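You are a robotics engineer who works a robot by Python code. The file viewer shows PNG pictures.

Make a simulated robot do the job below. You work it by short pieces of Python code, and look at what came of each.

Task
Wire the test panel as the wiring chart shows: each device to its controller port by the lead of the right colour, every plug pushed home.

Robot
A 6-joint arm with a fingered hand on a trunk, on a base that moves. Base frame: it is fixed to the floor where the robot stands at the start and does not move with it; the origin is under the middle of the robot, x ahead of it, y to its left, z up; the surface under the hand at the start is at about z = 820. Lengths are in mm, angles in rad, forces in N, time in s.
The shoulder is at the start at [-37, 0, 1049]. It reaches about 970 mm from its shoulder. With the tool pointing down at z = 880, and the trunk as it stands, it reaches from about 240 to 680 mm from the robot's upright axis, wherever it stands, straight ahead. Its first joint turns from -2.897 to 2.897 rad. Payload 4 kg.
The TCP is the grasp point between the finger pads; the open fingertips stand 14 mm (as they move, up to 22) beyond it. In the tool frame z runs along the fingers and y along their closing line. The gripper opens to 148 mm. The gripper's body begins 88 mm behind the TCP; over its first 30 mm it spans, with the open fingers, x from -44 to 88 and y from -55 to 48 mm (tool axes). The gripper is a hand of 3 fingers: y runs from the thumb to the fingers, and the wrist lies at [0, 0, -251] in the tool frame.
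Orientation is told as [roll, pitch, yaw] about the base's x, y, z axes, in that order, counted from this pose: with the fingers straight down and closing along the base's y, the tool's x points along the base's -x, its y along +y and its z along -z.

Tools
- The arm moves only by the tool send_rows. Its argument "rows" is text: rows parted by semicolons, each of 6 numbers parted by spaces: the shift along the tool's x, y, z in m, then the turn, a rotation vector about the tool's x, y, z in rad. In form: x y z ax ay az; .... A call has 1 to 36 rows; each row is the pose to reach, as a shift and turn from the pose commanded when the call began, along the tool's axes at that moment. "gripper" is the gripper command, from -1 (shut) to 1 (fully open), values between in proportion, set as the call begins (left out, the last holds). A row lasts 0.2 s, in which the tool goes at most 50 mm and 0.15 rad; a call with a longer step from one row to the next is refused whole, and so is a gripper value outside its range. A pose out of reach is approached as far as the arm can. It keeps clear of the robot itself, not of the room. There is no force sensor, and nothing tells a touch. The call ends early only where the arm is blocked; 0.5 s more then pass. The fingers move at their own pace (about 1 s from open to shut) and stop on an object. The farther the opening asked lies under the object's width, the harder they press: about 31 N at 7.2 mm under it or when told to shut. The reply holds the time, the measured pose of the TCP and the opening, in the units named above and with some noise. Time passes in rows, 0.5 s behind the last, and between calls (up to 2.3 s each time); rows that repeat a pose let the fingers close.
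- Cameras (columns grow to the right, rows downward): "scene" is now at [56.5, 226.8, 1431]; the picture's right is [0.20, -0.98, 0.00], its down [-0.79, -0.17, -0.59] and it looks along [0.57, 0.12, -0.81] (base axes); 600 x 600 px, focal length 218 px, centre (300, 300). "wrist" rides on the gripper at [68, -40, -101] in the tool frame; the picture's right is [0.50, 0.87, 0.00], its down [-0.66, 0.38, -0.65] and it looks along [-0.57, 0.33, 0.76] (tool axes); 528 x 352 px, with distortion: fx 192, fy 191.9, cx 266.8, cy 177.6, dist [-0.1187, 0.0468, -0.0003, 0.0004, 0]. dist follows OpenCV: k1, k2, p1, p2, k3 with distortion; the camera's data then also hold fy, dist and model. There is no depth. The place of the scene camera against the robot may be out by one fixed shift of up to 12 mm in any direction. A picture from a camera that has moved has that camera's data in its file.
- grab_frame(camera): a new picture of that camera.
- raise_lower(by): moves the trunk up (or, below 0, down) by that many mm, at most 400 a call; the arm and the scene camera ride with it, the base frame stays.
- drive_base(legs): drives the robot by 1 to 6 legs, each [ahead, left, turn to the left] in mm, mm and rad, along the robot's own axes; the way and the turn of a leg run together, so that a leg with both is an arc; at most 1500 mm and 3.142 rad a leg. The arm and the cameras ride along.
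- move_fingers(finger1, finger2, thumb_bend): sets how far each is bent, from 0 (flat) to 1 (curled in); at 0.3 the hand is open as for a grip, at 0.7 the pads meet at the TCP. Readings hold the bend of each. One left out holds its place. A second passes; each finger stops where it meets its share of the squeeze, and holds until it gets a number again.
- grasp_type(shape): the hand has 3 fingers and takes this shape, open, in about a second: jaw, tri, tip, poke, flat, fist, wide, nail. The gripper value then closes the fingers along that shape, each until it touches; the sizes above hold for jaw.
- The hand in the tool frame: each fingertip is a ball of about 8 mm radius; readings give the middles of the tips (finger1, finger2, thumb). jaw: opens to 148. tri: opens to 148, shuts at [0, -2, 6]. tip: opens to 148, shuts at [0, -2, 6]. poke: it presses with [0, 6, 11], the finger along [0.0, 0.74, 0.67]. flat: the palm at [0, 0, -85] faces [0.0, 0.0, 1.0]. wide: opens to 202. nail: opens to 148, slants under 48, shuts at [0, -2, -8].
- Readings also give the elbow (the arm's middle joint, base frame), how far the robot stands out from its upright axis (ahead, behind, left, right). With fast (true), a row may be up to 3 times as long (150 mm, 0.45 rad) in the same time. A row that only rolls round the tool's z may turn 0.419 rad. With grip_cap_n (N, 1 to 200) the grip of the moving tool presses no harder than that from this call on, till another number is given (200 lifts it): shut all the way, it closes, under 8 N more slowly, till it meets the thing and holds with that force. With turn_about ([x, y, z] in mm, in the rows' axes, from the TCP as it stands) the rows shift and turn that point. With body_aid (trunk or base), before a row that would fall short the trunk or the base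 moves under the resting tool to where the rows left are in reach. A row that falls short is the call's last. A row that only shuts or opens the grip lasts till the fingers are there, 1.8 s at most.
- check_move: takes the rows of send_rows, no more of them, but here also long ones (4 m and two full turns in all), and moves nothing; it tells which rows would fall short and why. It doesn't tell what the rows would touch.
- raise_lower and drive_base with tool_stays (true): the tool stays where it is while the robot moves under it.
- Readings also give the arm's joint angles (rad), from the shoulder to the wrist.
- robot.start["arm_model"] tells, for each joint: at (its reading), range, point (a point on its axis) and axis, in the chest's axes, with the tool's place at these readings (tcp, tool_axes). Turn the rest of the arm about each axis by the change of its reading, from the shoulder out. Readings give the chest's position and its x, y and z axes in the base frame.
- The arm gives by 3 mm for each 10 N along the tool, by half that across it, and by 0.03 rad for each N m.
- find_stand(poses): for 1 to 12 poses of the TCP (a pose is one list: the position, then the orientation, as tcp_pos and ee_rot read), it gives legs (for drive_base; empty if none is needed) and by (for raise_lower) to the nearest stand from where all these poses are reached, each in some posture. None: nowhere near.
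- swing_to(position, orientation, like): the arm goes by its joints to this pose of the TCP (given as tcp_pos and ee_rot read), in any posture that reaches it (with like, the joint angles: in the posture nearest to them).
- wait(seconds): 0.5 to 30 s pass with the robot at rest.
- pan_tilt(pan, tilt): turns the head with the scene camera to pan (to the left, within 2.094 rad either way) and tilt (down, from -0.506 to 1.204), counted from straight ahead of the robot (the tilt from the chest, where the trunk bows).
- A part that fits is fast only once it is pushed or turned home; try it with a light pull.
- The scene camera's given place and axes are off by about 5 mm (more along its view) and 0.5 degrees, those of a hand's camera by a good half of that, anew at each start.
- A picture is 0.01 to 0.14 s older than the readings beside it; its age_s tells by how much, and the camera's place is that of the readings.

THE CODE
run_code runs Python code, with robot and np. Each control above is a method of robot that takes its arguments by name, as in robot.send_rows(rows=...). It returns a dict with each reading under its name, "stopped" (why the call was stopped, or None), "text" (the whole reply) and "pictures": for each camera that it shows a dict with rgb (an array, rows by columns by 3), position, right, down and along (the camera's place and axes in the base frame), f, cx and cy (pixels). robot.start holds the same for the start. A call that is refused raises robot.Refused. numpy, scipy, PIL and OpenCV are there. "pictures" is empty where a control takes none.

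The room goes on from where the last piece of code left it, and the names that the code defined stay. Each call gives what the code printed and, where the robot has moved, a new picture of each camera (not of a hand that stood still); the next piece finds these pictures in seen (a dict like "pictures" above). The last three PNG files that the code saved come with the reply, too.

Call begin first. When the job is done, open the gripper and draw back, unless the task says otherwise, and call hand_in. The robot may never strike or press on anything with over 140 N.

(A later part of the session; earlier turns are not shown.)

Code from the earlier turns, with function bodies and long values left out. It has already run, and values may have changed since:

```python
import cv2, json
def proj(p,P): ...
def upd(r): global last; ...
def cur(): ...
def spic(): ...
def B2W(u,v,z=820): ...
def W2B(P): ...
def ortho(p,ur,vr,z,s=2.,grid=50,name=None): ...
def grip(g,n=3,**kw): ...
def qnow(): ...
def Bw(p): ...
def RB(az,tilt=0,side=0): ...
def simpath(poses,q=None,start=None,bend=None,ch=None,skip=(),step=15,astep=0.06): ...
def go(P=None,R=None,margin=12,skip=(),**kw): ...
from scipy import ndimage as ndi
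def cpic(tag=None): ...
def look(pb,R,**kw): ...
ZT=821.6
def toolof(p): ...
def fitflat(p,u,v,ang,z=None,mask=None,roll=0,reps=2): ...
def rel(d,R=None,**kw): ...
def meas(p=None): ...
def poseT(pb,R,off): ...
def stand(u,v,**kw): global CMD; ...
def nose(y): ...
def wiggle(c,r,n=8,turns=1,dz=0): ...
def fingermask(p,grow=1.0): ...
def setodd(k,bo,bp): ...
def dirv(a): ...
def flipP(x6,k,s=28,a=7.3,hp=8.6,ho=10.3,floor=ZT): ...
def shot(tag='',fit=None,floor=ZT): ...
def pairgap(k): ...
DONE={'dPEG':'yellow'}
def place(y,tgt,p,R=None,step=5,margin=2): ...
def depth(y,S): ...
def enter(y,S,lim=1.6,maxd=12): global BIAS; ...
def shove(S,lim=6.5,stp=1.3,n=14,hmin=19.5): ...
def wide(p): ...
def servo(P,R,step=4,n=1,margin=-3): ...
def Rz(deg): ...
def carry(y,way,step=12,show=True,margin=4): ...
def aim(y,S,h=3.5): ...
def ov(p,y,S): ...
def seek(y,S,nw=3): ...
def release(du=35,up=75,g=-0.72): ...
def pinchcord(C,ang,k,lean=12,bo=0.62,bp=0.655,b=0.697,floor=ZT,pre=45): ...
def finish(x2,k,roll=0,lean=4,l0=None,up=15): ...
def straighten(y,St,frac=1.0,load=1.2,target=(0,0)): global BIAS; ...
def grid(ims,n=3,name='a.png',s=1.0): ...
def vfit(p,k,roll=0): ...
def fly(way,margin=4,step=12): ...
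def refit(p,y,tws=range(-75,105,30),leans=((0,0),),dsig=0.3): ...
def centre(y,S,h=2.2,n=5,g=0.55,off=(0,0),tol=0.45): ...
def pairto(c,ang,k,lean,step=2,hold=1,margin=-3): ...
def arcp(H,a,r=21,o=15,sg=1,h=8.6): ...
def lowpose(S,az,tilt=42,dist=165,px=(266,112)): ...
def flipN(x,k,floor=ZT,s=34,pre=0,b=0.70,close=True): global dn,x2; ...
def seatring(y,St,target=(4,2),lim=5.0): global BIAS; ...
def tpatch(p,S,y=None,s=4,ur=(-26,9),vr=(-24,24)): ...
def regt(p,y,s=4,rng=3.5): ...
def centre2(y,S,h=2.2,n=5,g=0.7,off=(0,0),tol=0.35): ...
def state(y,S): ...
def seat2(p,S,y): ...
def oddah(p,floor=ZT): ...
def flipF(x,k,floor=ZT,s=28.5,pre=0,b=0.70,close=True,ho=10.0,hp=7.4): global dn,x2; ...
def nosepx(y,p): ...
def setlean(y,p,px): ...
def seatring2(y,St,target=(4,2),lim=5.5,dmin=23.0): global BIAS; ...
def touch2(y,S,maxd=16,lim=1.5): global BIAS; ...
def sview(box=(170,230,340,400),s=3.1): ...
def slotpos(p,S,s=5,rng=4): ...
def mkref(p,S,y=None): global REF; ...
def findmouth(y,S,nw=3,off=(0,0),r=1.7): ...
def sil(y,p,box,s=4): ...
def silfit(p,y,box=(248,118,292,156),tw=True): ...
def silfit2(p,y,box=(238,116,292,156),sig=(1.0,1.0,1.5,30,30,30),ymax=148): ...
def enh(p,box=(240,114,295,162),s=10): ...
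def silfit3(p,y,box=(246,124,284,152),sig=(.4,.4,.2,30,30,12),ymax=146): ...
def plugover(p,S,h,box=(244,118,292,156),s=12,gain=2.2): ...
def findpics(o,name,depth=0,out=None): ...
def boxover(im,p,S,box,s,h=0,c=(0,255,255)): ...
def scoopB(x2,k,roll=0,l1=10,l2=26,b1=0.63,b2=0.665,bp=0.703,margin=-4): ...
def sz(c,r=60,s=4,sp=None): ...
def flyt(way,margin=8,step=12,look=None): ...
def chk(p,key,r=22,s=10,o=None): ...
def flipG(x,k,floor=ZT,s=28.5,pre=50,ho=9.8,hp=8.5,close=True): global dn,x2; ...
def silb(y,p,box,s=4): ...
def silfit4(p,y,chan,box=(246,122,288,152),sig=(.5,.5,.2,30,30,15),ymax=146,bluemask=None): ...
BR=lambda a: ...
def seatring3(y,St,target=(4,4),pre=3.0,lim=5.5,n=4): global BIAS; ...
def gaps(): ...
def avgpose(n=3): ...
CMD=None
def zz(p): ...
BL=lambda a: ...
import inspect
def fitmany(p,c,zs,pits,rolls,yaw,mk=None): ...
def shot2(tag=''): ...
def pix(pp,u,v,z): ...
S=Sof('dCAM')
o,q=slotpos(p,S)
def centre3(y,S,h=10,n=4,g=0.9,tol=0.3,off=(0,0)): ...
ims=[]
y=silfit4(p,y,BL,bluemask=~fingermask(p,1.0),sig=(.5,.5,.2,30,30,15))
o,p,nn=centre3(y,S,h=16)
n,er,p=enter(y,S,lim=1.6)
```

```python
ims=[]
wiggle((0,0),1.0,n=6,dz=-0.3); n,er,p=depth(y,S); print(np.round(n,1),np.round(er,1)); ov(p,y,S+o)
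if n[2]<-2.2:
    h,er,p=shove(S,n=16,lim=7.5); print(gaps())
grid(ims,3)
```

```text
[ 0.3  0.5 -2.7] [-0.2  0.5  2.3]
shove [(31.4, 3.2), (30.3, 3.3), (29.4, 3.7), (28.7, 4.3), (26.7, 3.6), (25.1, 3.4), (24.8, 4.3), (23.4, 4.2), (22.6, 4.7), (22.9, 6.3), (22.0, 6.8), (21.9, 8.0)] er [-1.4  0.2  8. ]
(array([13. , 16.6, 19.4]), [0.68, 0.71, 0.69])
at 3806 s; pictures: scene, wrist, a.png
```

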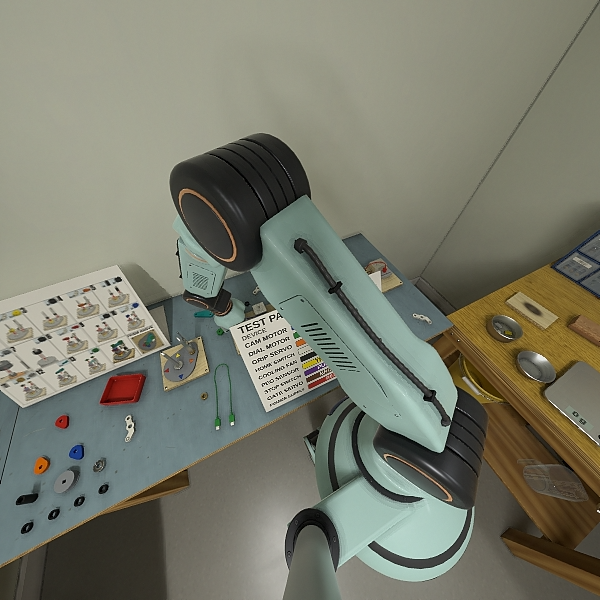

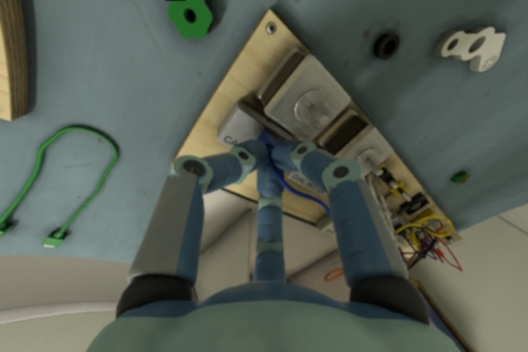

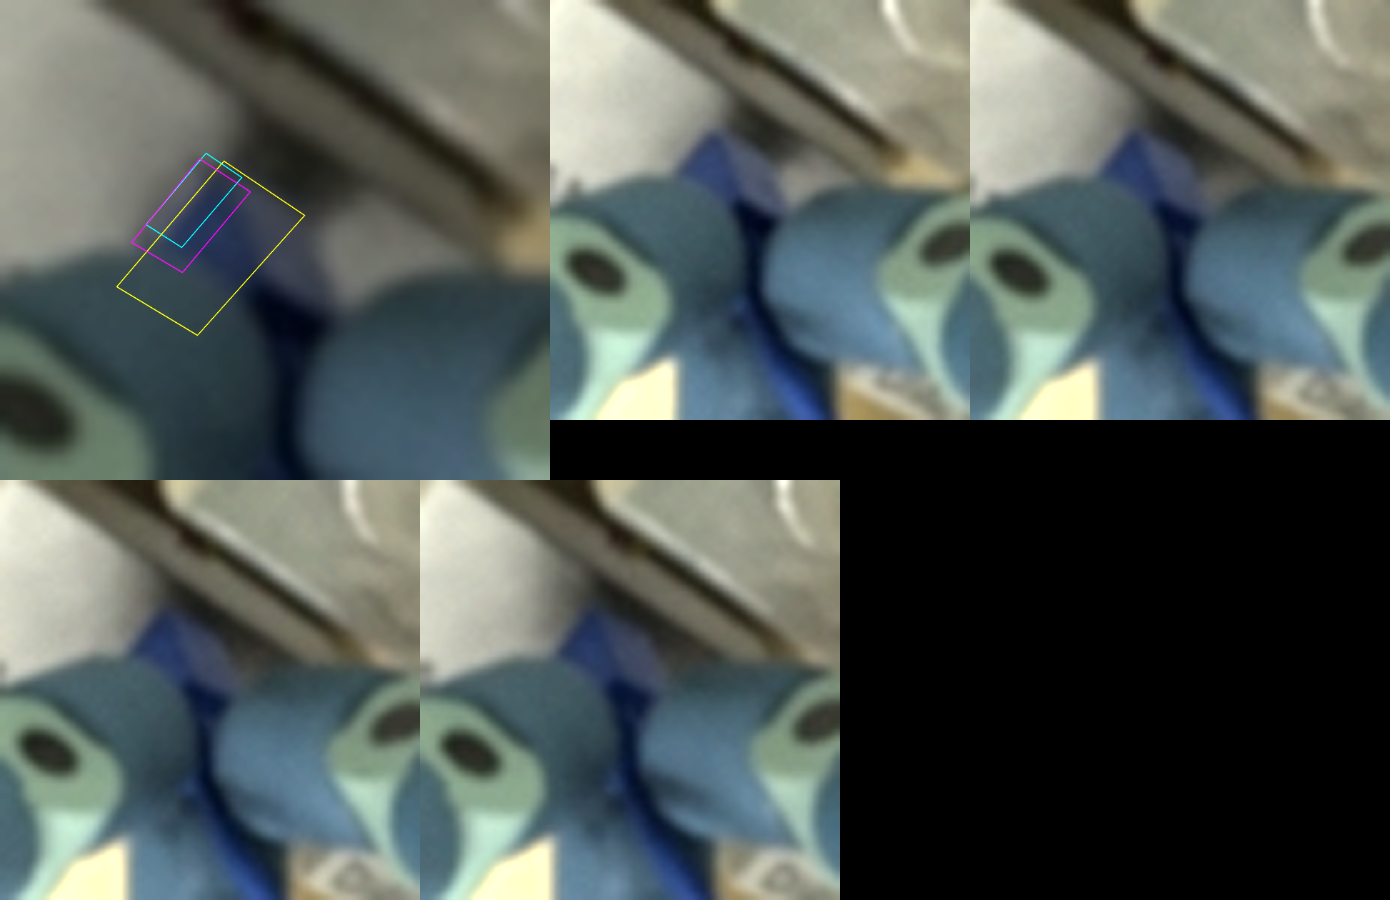

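```python
ims=[]
ims.append(plugover(p,S+o,0))
release(du=10,up=85,g=-0.80)
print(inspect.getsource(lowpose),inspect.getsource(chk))
grid(ims,3)
```

```text
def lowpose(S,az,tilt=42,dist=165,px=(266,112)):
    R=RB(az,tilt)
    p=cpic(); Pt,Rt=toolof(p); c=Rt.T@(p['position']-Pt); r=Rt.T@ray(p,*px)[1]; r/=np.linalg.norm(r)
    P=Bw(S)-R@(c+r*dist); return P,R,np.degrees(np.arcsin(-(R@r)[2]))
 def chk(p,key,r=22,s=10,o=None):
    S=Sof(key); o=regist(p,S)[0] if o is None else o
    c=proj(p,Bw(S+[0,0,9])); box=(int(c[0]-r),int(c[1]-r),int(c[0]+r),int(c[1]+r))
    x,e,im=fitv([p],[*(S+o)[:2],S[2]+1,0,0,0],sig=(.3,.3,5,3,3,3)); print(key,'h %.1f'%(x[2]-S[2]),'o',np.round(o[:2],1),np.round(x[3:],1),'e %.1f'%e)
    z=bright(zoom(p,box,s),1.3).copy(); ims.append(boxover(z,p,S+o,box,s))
at 3812 s; pictures: scene, wrist
```

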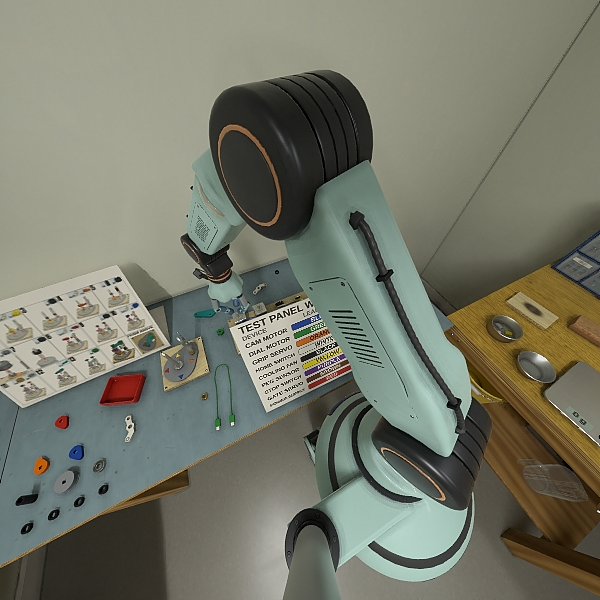

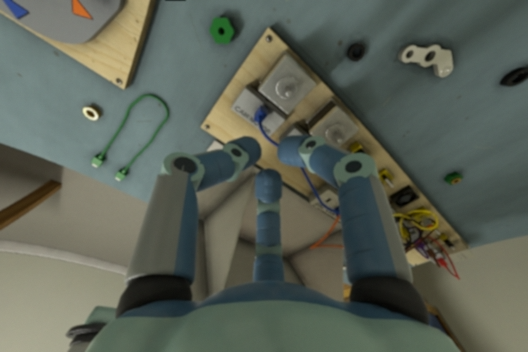

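```python
ims=[]
DONE['dCAM']='blue'
for az,tl in ((-122,28),(-122,20),(-125,14)):
    P,R,el=lowpose(S+[0,0,4],az,tilt=tl,dist=170,px=(266,90))
    s=simpath([(P,R)]); print(az,tl,round(el,1),np.round(W2B(P),0),s['ok'],s['clear'])
    if s['ok'] and s['clear'][0]>10:
        go(P,R,hold=3,show=False,margin=10); p=cpic(); chk(p,'dCAM'); ims.append(cv2.resize(p['rgb'],None,fx=2,fy=2)); break
grid(ims,2)
```

```text
-122 28 45.8 [622. 301. 923.] True (15.8, 'shC', 'finger')
dCAM h -2.7 o [ 0.5 -0.9] [ 5.4  3.7 -2.8] e 16.4
at 3813 s; pictures: scene, wrist, a.png
```

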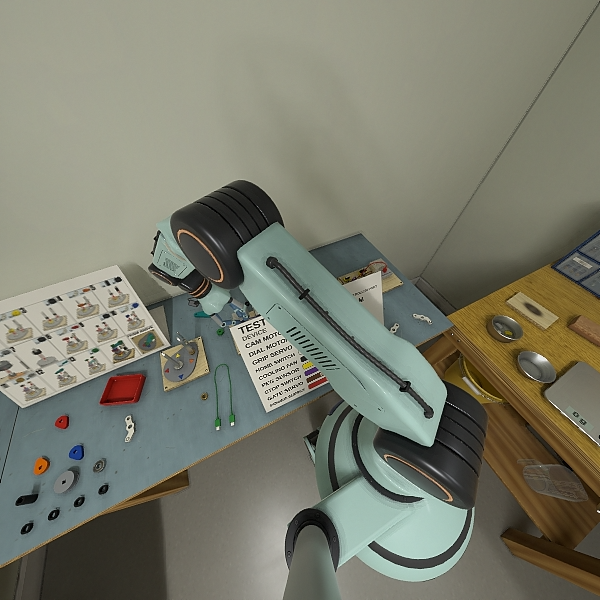

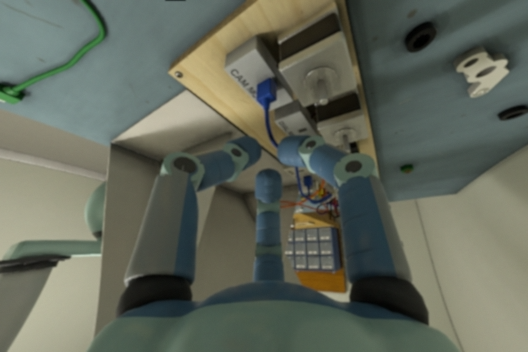

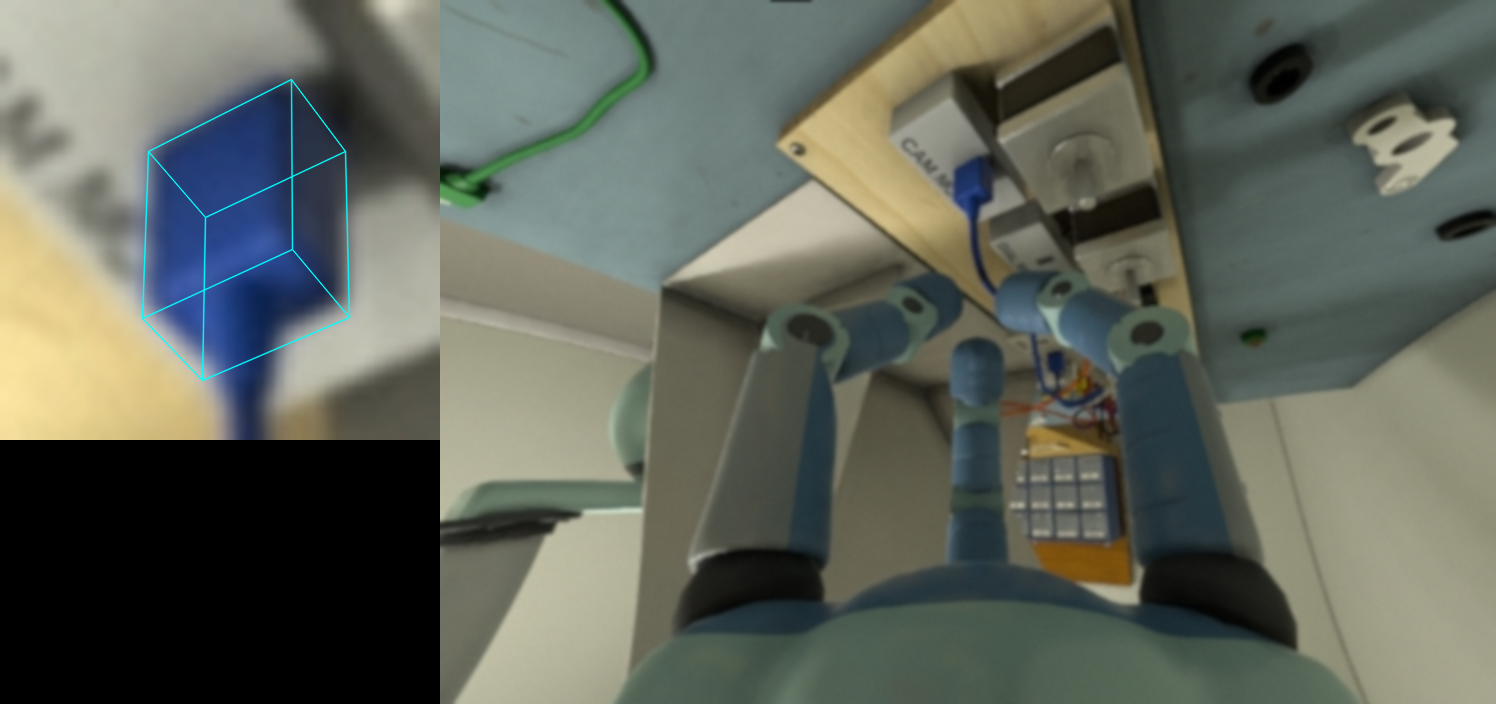

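```python
ims=[]
go(CMD[0]+[0,0,60],show=False); grip(0.3,2,grip_cap_n=200)
pa=look([615,150,1020],RB(-140,8)); ims.append(cv2.resize(pa['rgb'],None,fx=1.8,fy=1.8,interpolation=cv2.INTER_CUBIC))
pb=look([590,190,1020],RB(-180,15)); ims.append(cv2.resize(pb['rgb'],None,fx=1.8,fy=1.8,interpolation=cv2.INTER_CUBIC))
grid(ims,2)
```

```text
at 3819 s; pictures: scene, wrist, a.png
```

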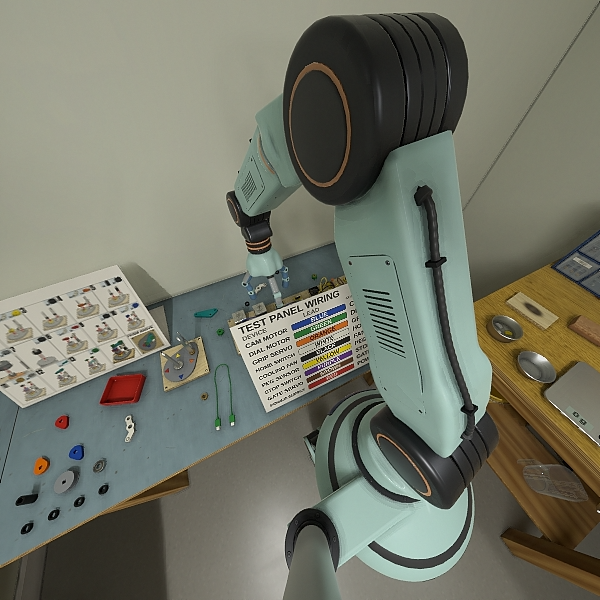

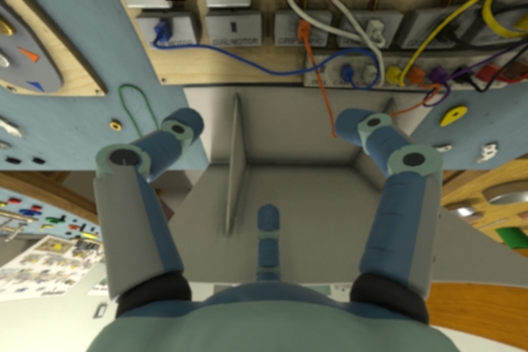

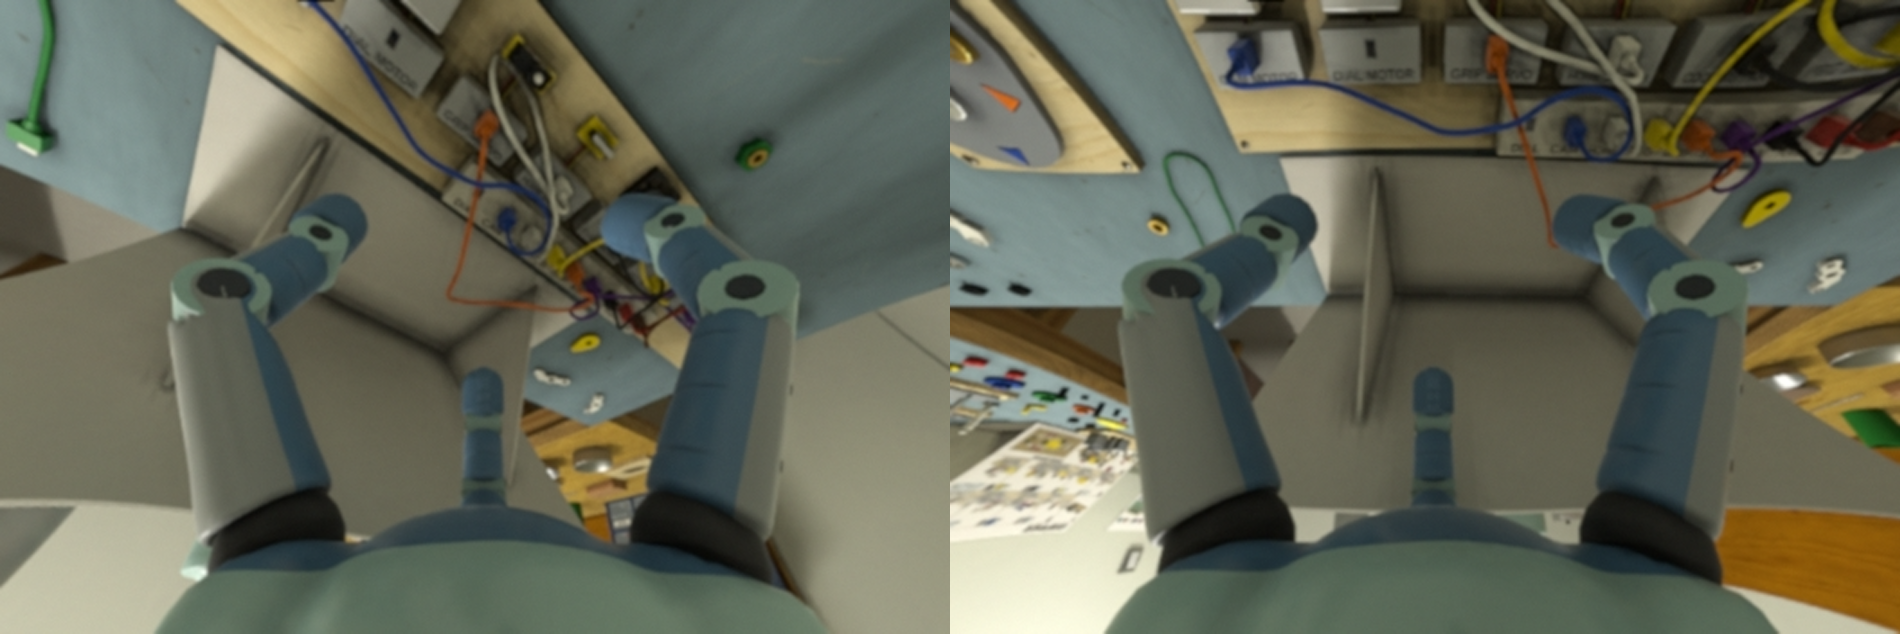

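```python
ims=[]
pc=look([600,130,1000],RB(-95,8)); ims.append(cv2.resize(pc['rgb'],None,fx=1.8,fy=1.8,interpolation=cv2.INTER_CUBIC))
def cmask(p,col):
    a=cv2.GaussianBlur(p['rgb'].astype(np.float32),(0,0),0.5); r,g,b=a[...,0],a[...,1],a[...,2]
    if col=='blue': m_=(b>1.35*r)&(b>1.3*g)&(b>35)
    if col=='orange': m_=(r>1.45*g)&(g>1.15*b)&(r>70)
    if col=='green': m_=(g>1.45*r)&(g>1.3*b)&(g>35)
    return ndi.distance_transform_edt(~m_)
def carve(ps,col,ur,vr,zr,st=2.0,th=1.2):
    U,Vv,Z=np.meshgrid(np.arange(*ur,st),np.arange(*vr,st),np.arange(*zr,st),indexing='ij'); X=np.c_[U.ravel(),Vv.ravel(),Z.ravel()]; W=B2W(X[:,0],X[:,1],0.); W[:,2]=X[:,2]
    ok=np.ones(len(X),bool)
    for p in ps:
        q=proj(p,W[ok]); D=cmask(p,col); ins=(q[:,0]>0)&(q[:,0]<527)&(q[:,1]>0)&(q[:,1]<351)
        d=ndi.map_coordinates(D,[q[:,1].clip(0,351),q[:,0].clip(0,527)],order=1); ok[np.where(ok)[0][~(ins&(d<th))]]=False
    return X[ok]
import matplotlib; matplotlib.use('Agg')
Xb=carve([pa,pb,pc],'blue',(520,660),(30,320),(850,980)); Xo=carve([pa,pb,pc],'orange',(440,640),(-20,170),(830,980))
for nm,X,ax in (('blue',Xb,1),('orange',Xo,0)):
    for a in np.arange(X[:,ax].min(),X[:,ax].max(),12):
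        s_=X[(X[:,ax]>=a)&(X[:,ax]<a+6)]
        if len(s_): print(nm,np.round(np.median(s_,0)),np.round(s_.std(0)),len(s_))
grid(ims,2)
```

```text
Traceback (most recent call last):
  File "code623", line 16, in <module>
    import matplotlib; matplotlib.use('Agg')
    ^^^^^^^^^^^^^^^^^
ModuleNotFoundError: No module named 'matplotlib'
at 3822 s; pictures: scene, wrist
```

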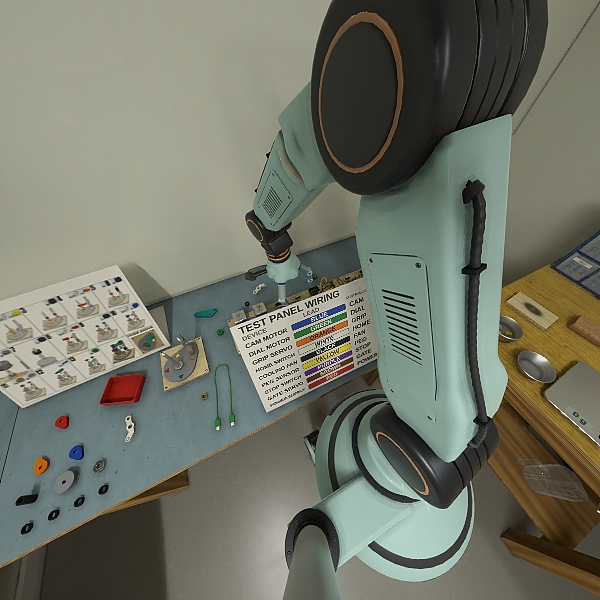

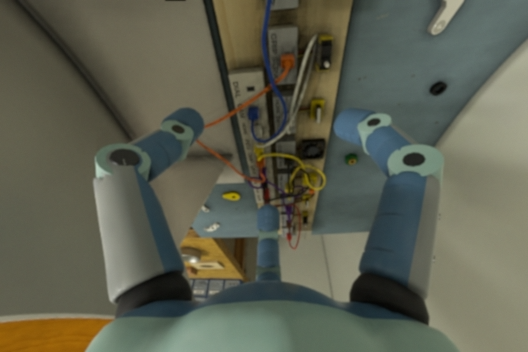

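```python
Xb=carve([pa,pb,pc],'blue',(520,660),(30,320),(850,980)); Xo=carve([pa,pb,pc],'orange',(440,640),(-20,170),(830,980))
Xb2=carve([pa,pb],'blue',(520,660),(190,320),(850,980))
for nm,X,ax in (('blue',Xb,1),('blue2',Xb2,1),('orange',Xo,0)):
    for a in np.arange(X[:,ax].min(),X[:,ax].max(),12):
        s_=X[(X[:,ax]>=a)&(X[:,ax]<a+6)]
        if len(s_): print(nm,np.round(np.median(s_,0)),np.round(s_.std(0)),len(s_))
grid(ims,2)
```

```text
blue [570.  80. 852.] [10.  1.  9.] 47
blue [574.  90. 864.] [12.  2. 11.] 337
blue [582. 101. 888.] [16.  1.  8.] 82
blue [614. 114. 898.] [2. 2. 5.] 46
blue [612. 126. 907.] [ 2.  2. 17.] 48
blue [606. 138. 910.] [3. 2. 5.] 39
blue [606. 148. 919.] [2. 1. 4.] 16
blue [600. 162. 914.] [2. 2. 4.] 38
blue [600. 174. 916.] [2. 2. 3.] 15
blue [598. 184. 913.] [2. 1. 4.] 12
blue [602. 200. 906.] [1. 1. 3.] 14
blue2 [598. 192. 904.] [ 5.  2. 11.] 67
blue2 [602. 204. 902.] [ 5.  2. 13.] 63
blue2 [608. 216. 902.] [ 6.  2. 14.] 91
blue2 [610. 228. 896.] [ 7.  2. 15.] 111
blue2 [614. 240. 892.] [ 7.  2. 16.] 92
blue2 [620. 252. 900.] [ 6.  2. 17.] 83
blue2 [614. 264. 882.] [ 3.  2. 10.] 45
blue2 [604. 274. 850.] [1. 1. 3.] 3
orange [510.  -8. 856.] [2. 3. 3.] 5
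orange [520.   6. 872.] [ 2. 43. 11.] 29
orange [532. 106. 901.] [ 2. 15.  6.] 34
orange [544. 112. 903.] [2. 2. 5.] 40
orange [556. 116. 898.] [ 2. 65. 10.] 95
orange [568.  -8. 868.] [ 2. 41. 20.] 548
orange [580.   6. 888.] [ 2. 38. 18.] 607
orange [592. 137. 903.] [2. 2. 5.] 44
orange [606. 144. 894.] [0. 2. 6.] 16
orange [616. 150. 858.] [ 2.  4. 19.] 589
orange [626. 154. 866.] [ 1.  4. 11.] 166
at 3822 s; pictures: a.png
```

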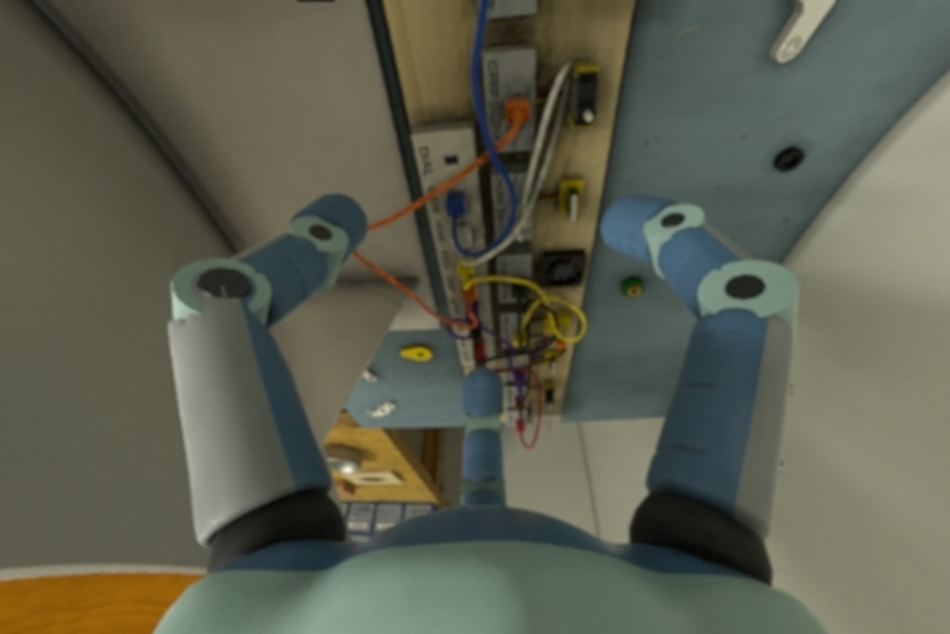

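```python
ims=[]
R=RB(-170,14)
go(poseT(np.array([560,86,975.]),R,[0,0,6]),R,show=False,margin=8); grip(-0.93,3,grip_cap_n=20)
way=[(548,84,902),(548,115,898),(550,150,888),(552,182,876)]
for c in way:
    s=simpath([(poseT(np.array(c,float),R,[0,0,6]),R)]); print(c,s['ok'],s['clear'])
for c in way:
    go(poseT(np.array(c,float),R,[0,0,6]),R,step=6,hold=1,show=False,margin=5); p=cpic(); ims.append(p['rgb'].copy())
upd(robot.wait(seconds=1.0))
go(poseT(np.array([552,160,900.]),R,[0,0,6]),R,step=6,show=False,margin=5)
go(poseT(np.array([555,150,980.]),R,[0,0,6]),R,step=10,show=False,margin=5); ims.append(cpic()['rgb'].copy())
grip(0.3,2,grip_cap_n=200); pa=look([590,120,1000],RB(-140,8)); ims.append(pa['rgb'].copy())
grid(ims,3)
```

```text
(548, 84, 902) True (38.0, 'chart', 'palm')
(548, 115, 898) True (37.2, 'ctrl', 'tip')
(550, 150, 888) True (27.2, 'ctrl', 'tip')
(552, 182, 876) True (27.7, 'ctrl', 'finger')
at 3843 s; pictures: scene, wrist, a.png
```

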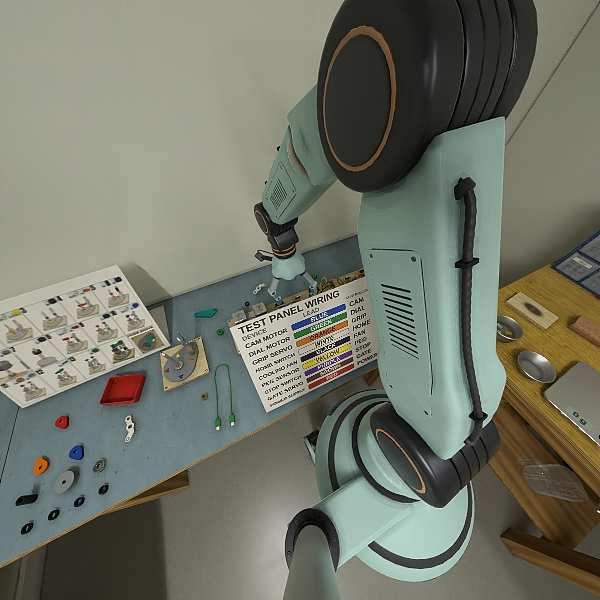

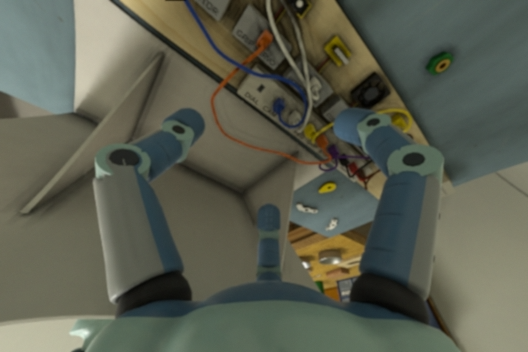

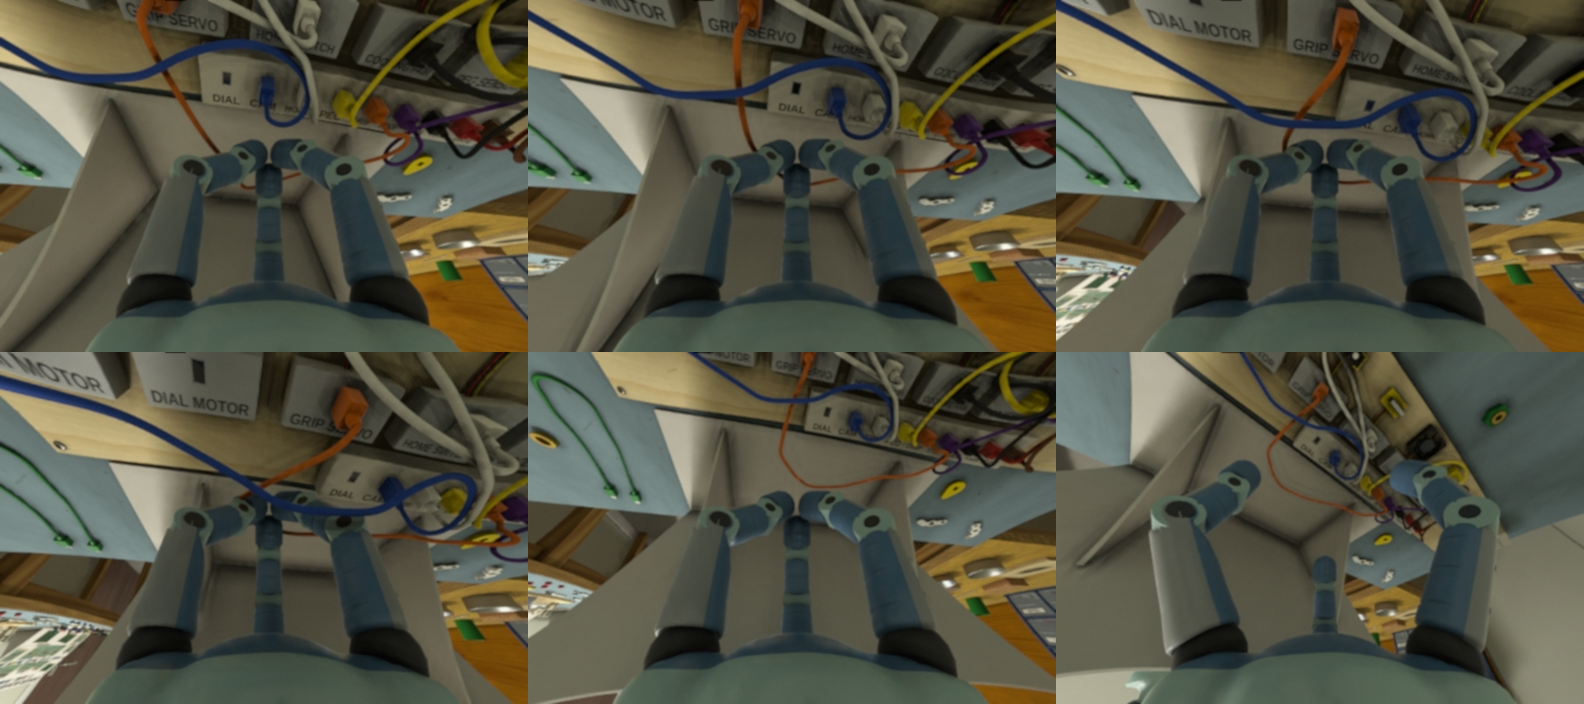

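```python
ims=[]
pb=look([575,150,1000],RB(-180,15)); pc=look([600,140,1000],RB(-95,8))
Xo=carve([pa,pb,pc],'orange',(480,640),(60,220),(830,980))
for a in np.arange(Xo[:,0].min(),Xo[:,0].max(),10):
    s_=Xo[(Xo[:,0]>=a)&(Xo[:,0]<a+6)]
    if len(s_): print(np.round(np.median(s_,0)),np.round(s_.std(0)),len(s_))
ims=[cv2.resize(q['rgb'],None,fx=1.8,fy=1.8,interpolation=cv2.INTER_CUBIC) for q in (pb,pc)]
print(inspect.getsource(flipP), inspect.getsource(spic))
grid(ims,2)
```

```text
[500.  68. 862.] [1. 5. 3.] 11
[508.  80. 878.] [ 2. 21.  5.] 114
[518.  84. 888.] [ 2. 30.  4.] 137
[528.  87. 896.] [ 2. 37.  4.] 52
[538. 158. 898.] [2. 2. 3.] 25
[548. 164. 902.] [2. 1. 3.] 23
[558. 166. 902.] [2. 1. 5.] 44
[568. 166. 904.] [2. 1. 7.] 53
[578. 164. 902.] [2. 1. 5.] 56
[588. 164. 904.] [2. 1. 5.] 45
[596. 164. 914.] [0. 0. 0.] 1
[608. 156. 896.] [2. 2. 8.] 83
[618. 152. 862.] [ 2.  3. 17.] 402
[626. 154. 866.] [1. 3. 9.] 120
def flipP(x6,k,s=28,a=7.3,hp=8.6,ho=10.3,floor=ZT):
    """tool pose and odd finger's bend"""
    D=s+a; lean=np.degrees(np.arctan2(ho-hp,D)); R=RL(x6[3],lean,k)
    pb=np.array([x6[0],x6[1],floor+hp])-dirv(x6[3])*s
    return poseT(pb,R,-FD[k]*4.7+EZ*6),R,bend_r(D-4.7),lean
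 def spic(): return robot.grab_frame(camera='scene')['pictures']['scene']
at 3847 s; pictures: scene, wrist, a.png
```

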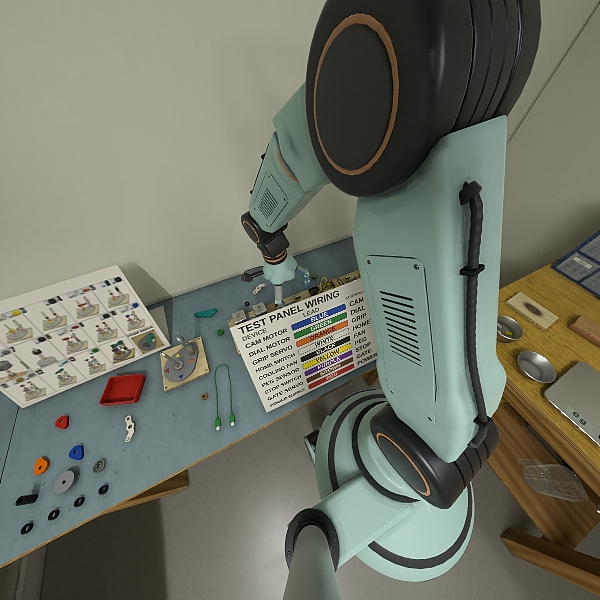

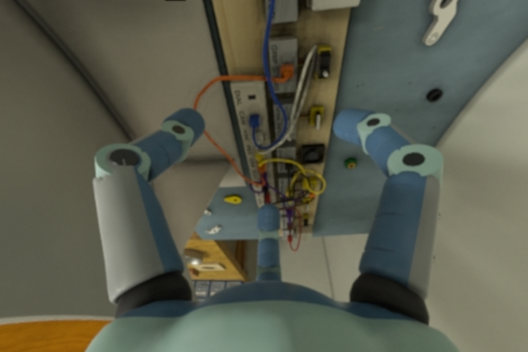

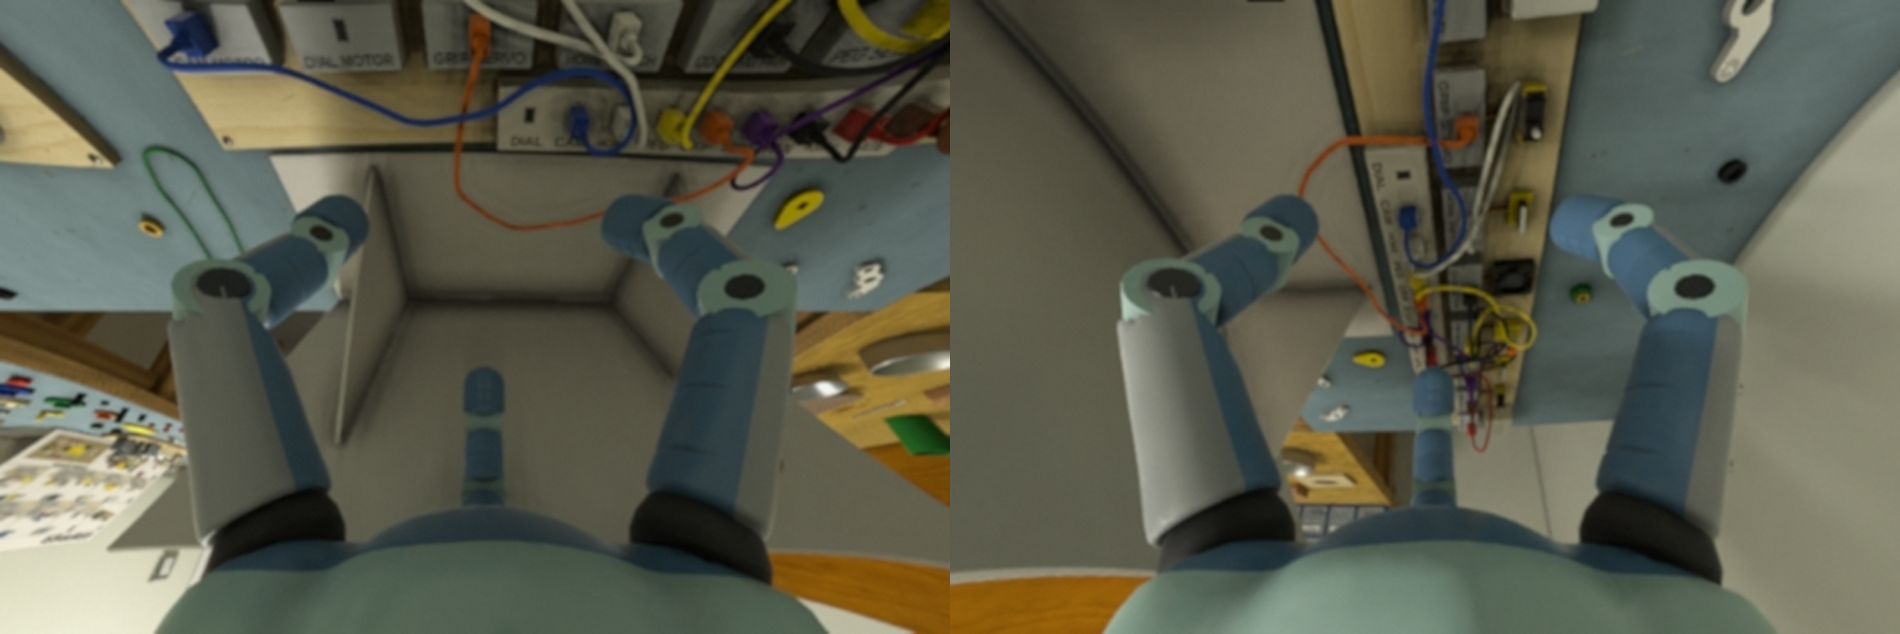

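```python
ims=[]
go(Bw([620,100,1170]),RB(-60,0),show=False,margin=15); print(np.round(qnow(),2))
stand(150,440); stand(-70,440)
print(np.round(W2B(cur()[0]),0))
upd(robot.pan_tilt(pan=-0.3,tilt=0.95))
p=look([400,425,ZT+130],RB(-60,0)); ims.append(ortho(p,(310,580),(340,540),ZT+3,s=3,grid=20)); ims.append(cv2.resize(p['rgb'],None,fx=2,fy=2))
grid(ims,2)
```

```text
[ 0.   0.2  0.   1.7  0.   1.2 -0. ]
stand [152.2 438.8   0.2] None []
stand [-69.1 434.3   0.2] None []
[ 384.  430. 1171.]
at 3857 s; pictures: scene, wrist, a.png
```

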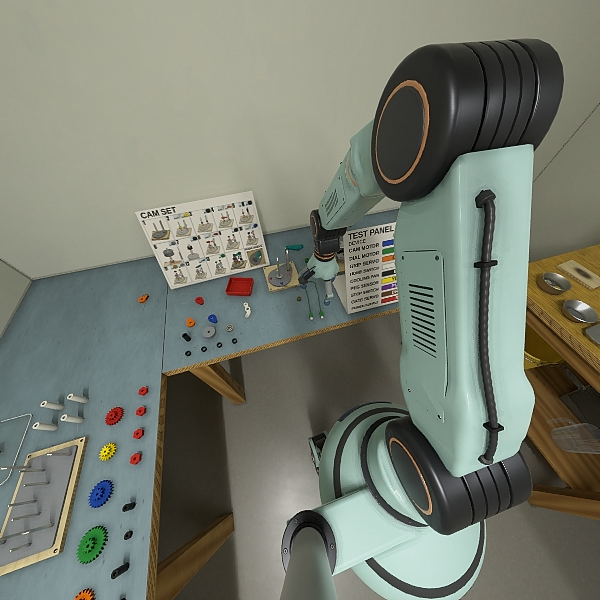

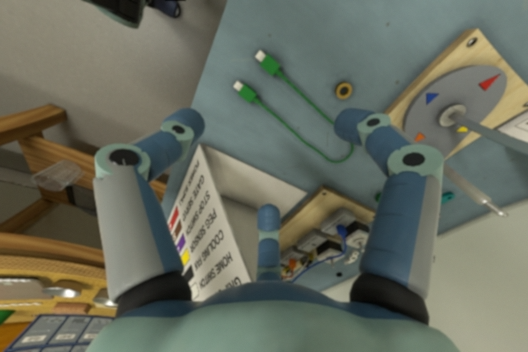

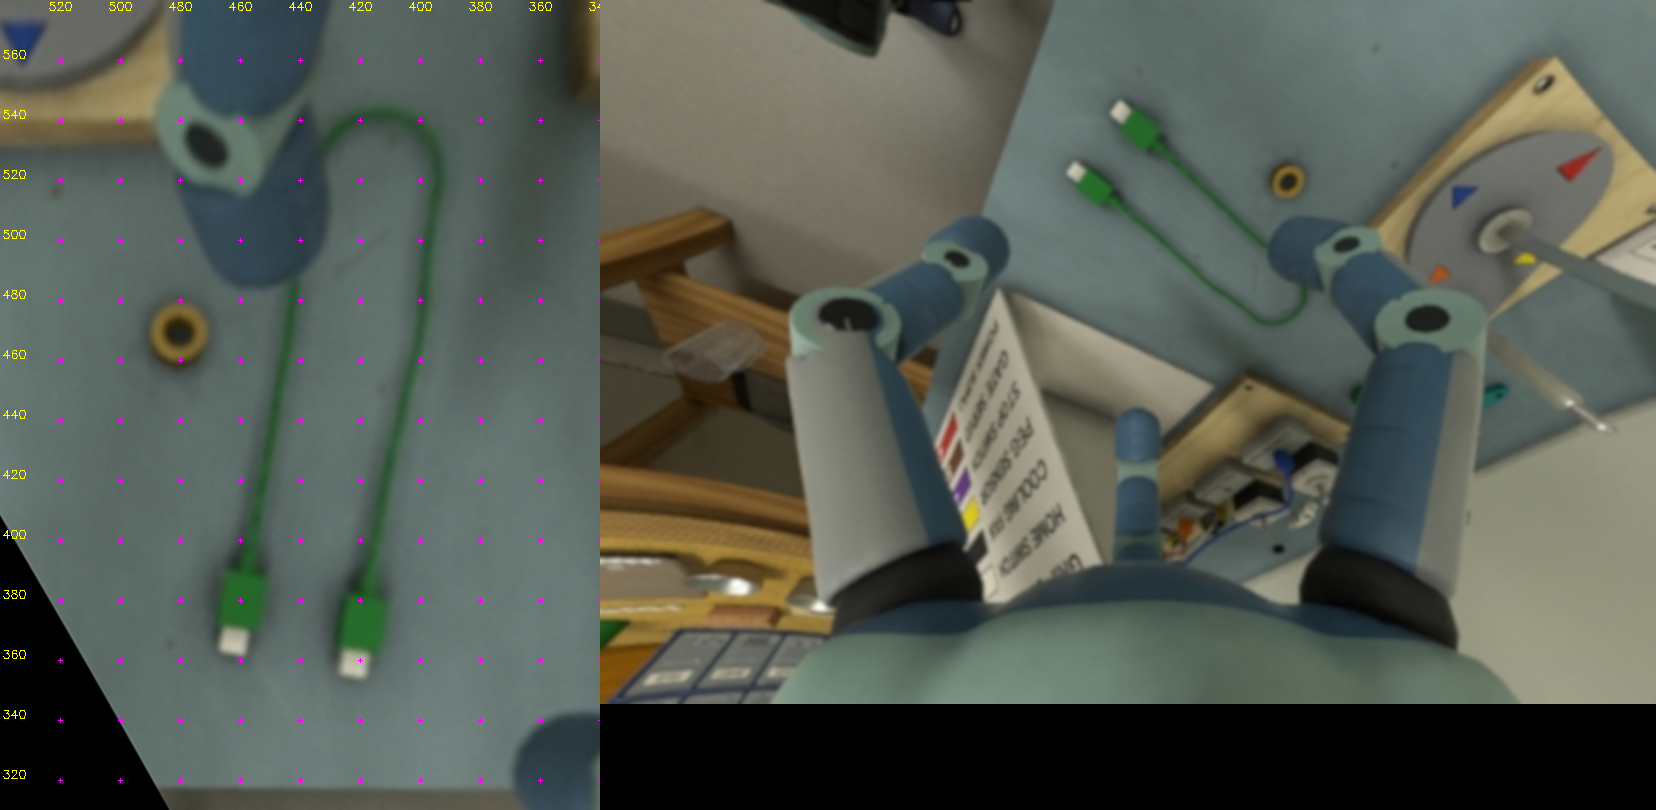

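```python
ims=[]
x,e,im=fitflat(p,370,461,172,mask=fingermask(p),reps=4); print(x,e)
grip(-0.6,2,grip_cap_n=200)
x2=flipG(x,2,pre=50,s=29.5,hp=8.3,close=False); print(gaps())
grid(ims,3)
```

```text
[370.1 461.8 169.9] 4.601654381538657
fit [370.  463.1 168.8] 5.5
s [8.6 7.8 9.4] [0.66, 0.66, 0.57] [371.  461.2 826.  152.4 -20.2   1.3]
[7.8 0.9 9.4]
(array([26.9, 41.1, 41.2]), [0.66, 0.66, 0.57])
at 3866 s; pictures: scene, wrist, a.png
```

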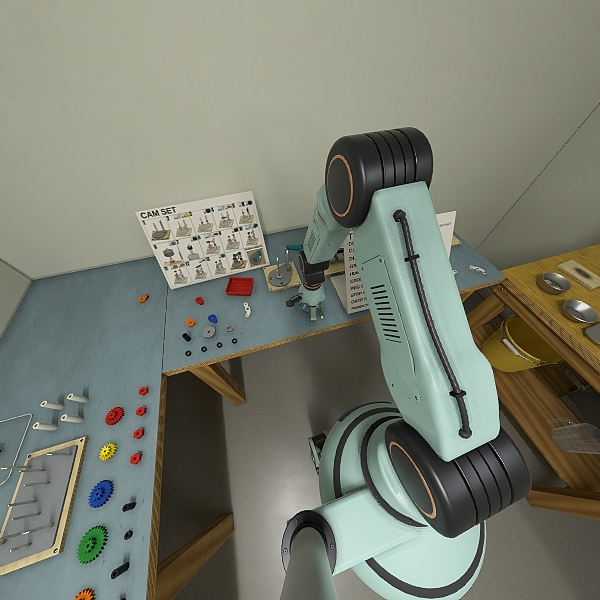

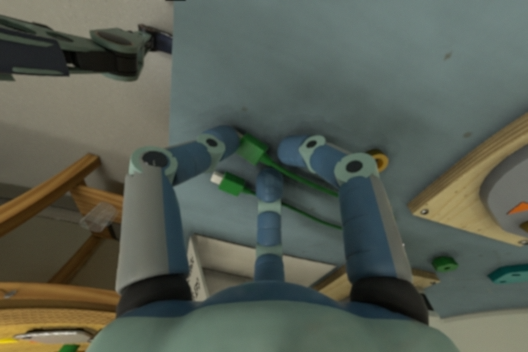

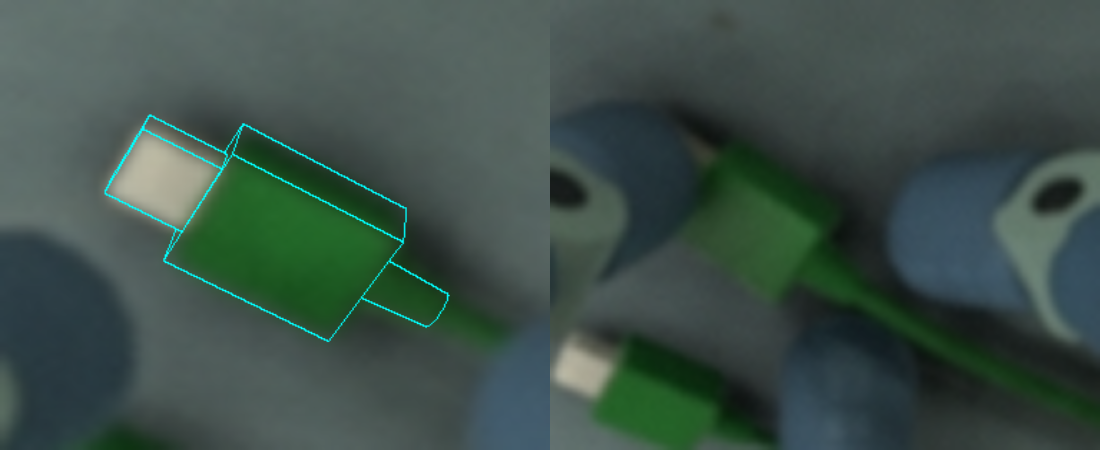

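```python
ims=[]
setodd(2,None,0.68); p=shot('68 gap %s'%pairgap(2))
setodd(2,None,0.70); p=shot('70 gap %s'%pairgap(2))
grid(ims,3)
```

```text
68 gap 19.8 [7.1 7.8 9.1] [0.68, 0.68, 0.58] 
70 gap 16.1 [ 7.6  8.  10.2] [0.69, 0.69, 0.57]
at 3869 s; pictures: scene, wrist, a.png
```

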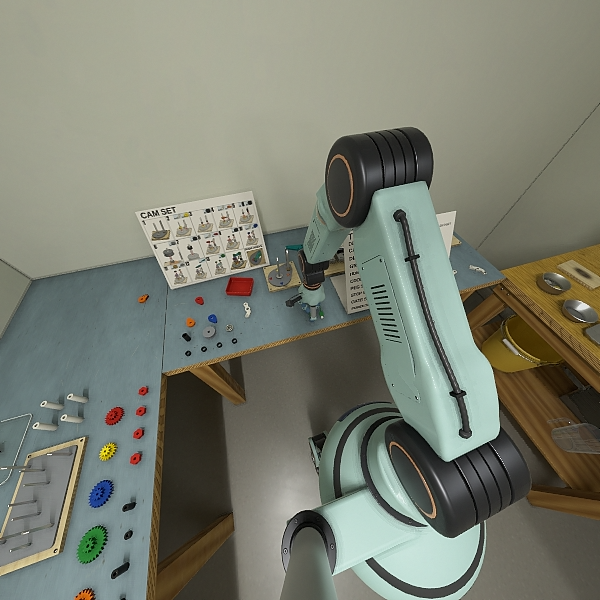

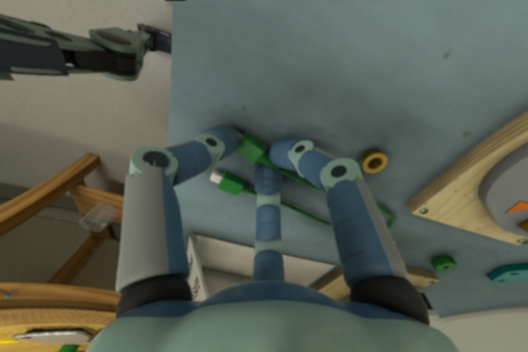

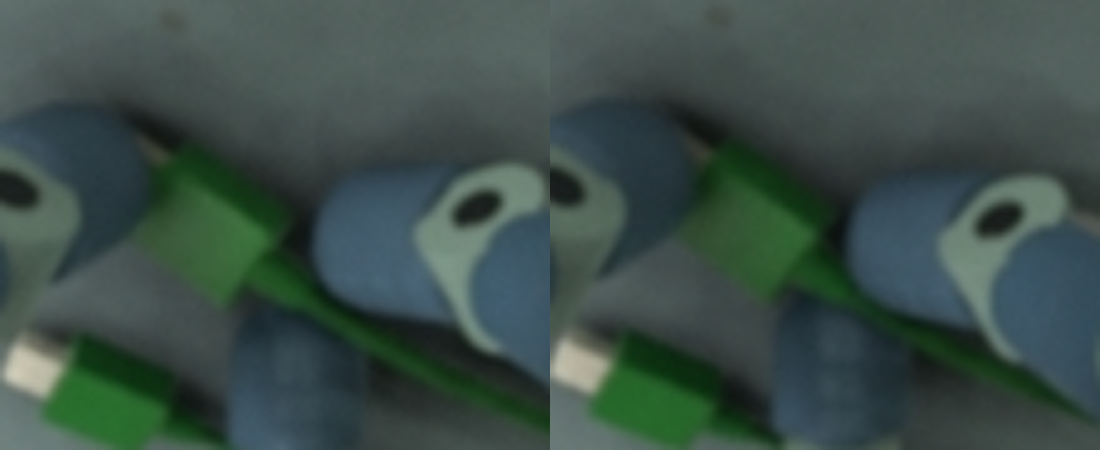

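```python
ims=[]
dn=Bw(dirv(x2[2]))
setodd(2,None,0.675)
rel(dn*0.8+[0,0,-0.5],step=0.7,hold=1,show=False); p=shot('f1')
setodd(2,None,0.70); p=shot('70 gap %s'%pairgap(2))
grid(ims,3)
```

```text
f1 [ 8.6  9.7 12.5] [0.68, 0.67, 0.57] 
70 gap 13.9 [7.9 6.9 8.2] [0.7, 0.7, 0.59]
at 3873 s; pictures: scene, wrist, a.png
```

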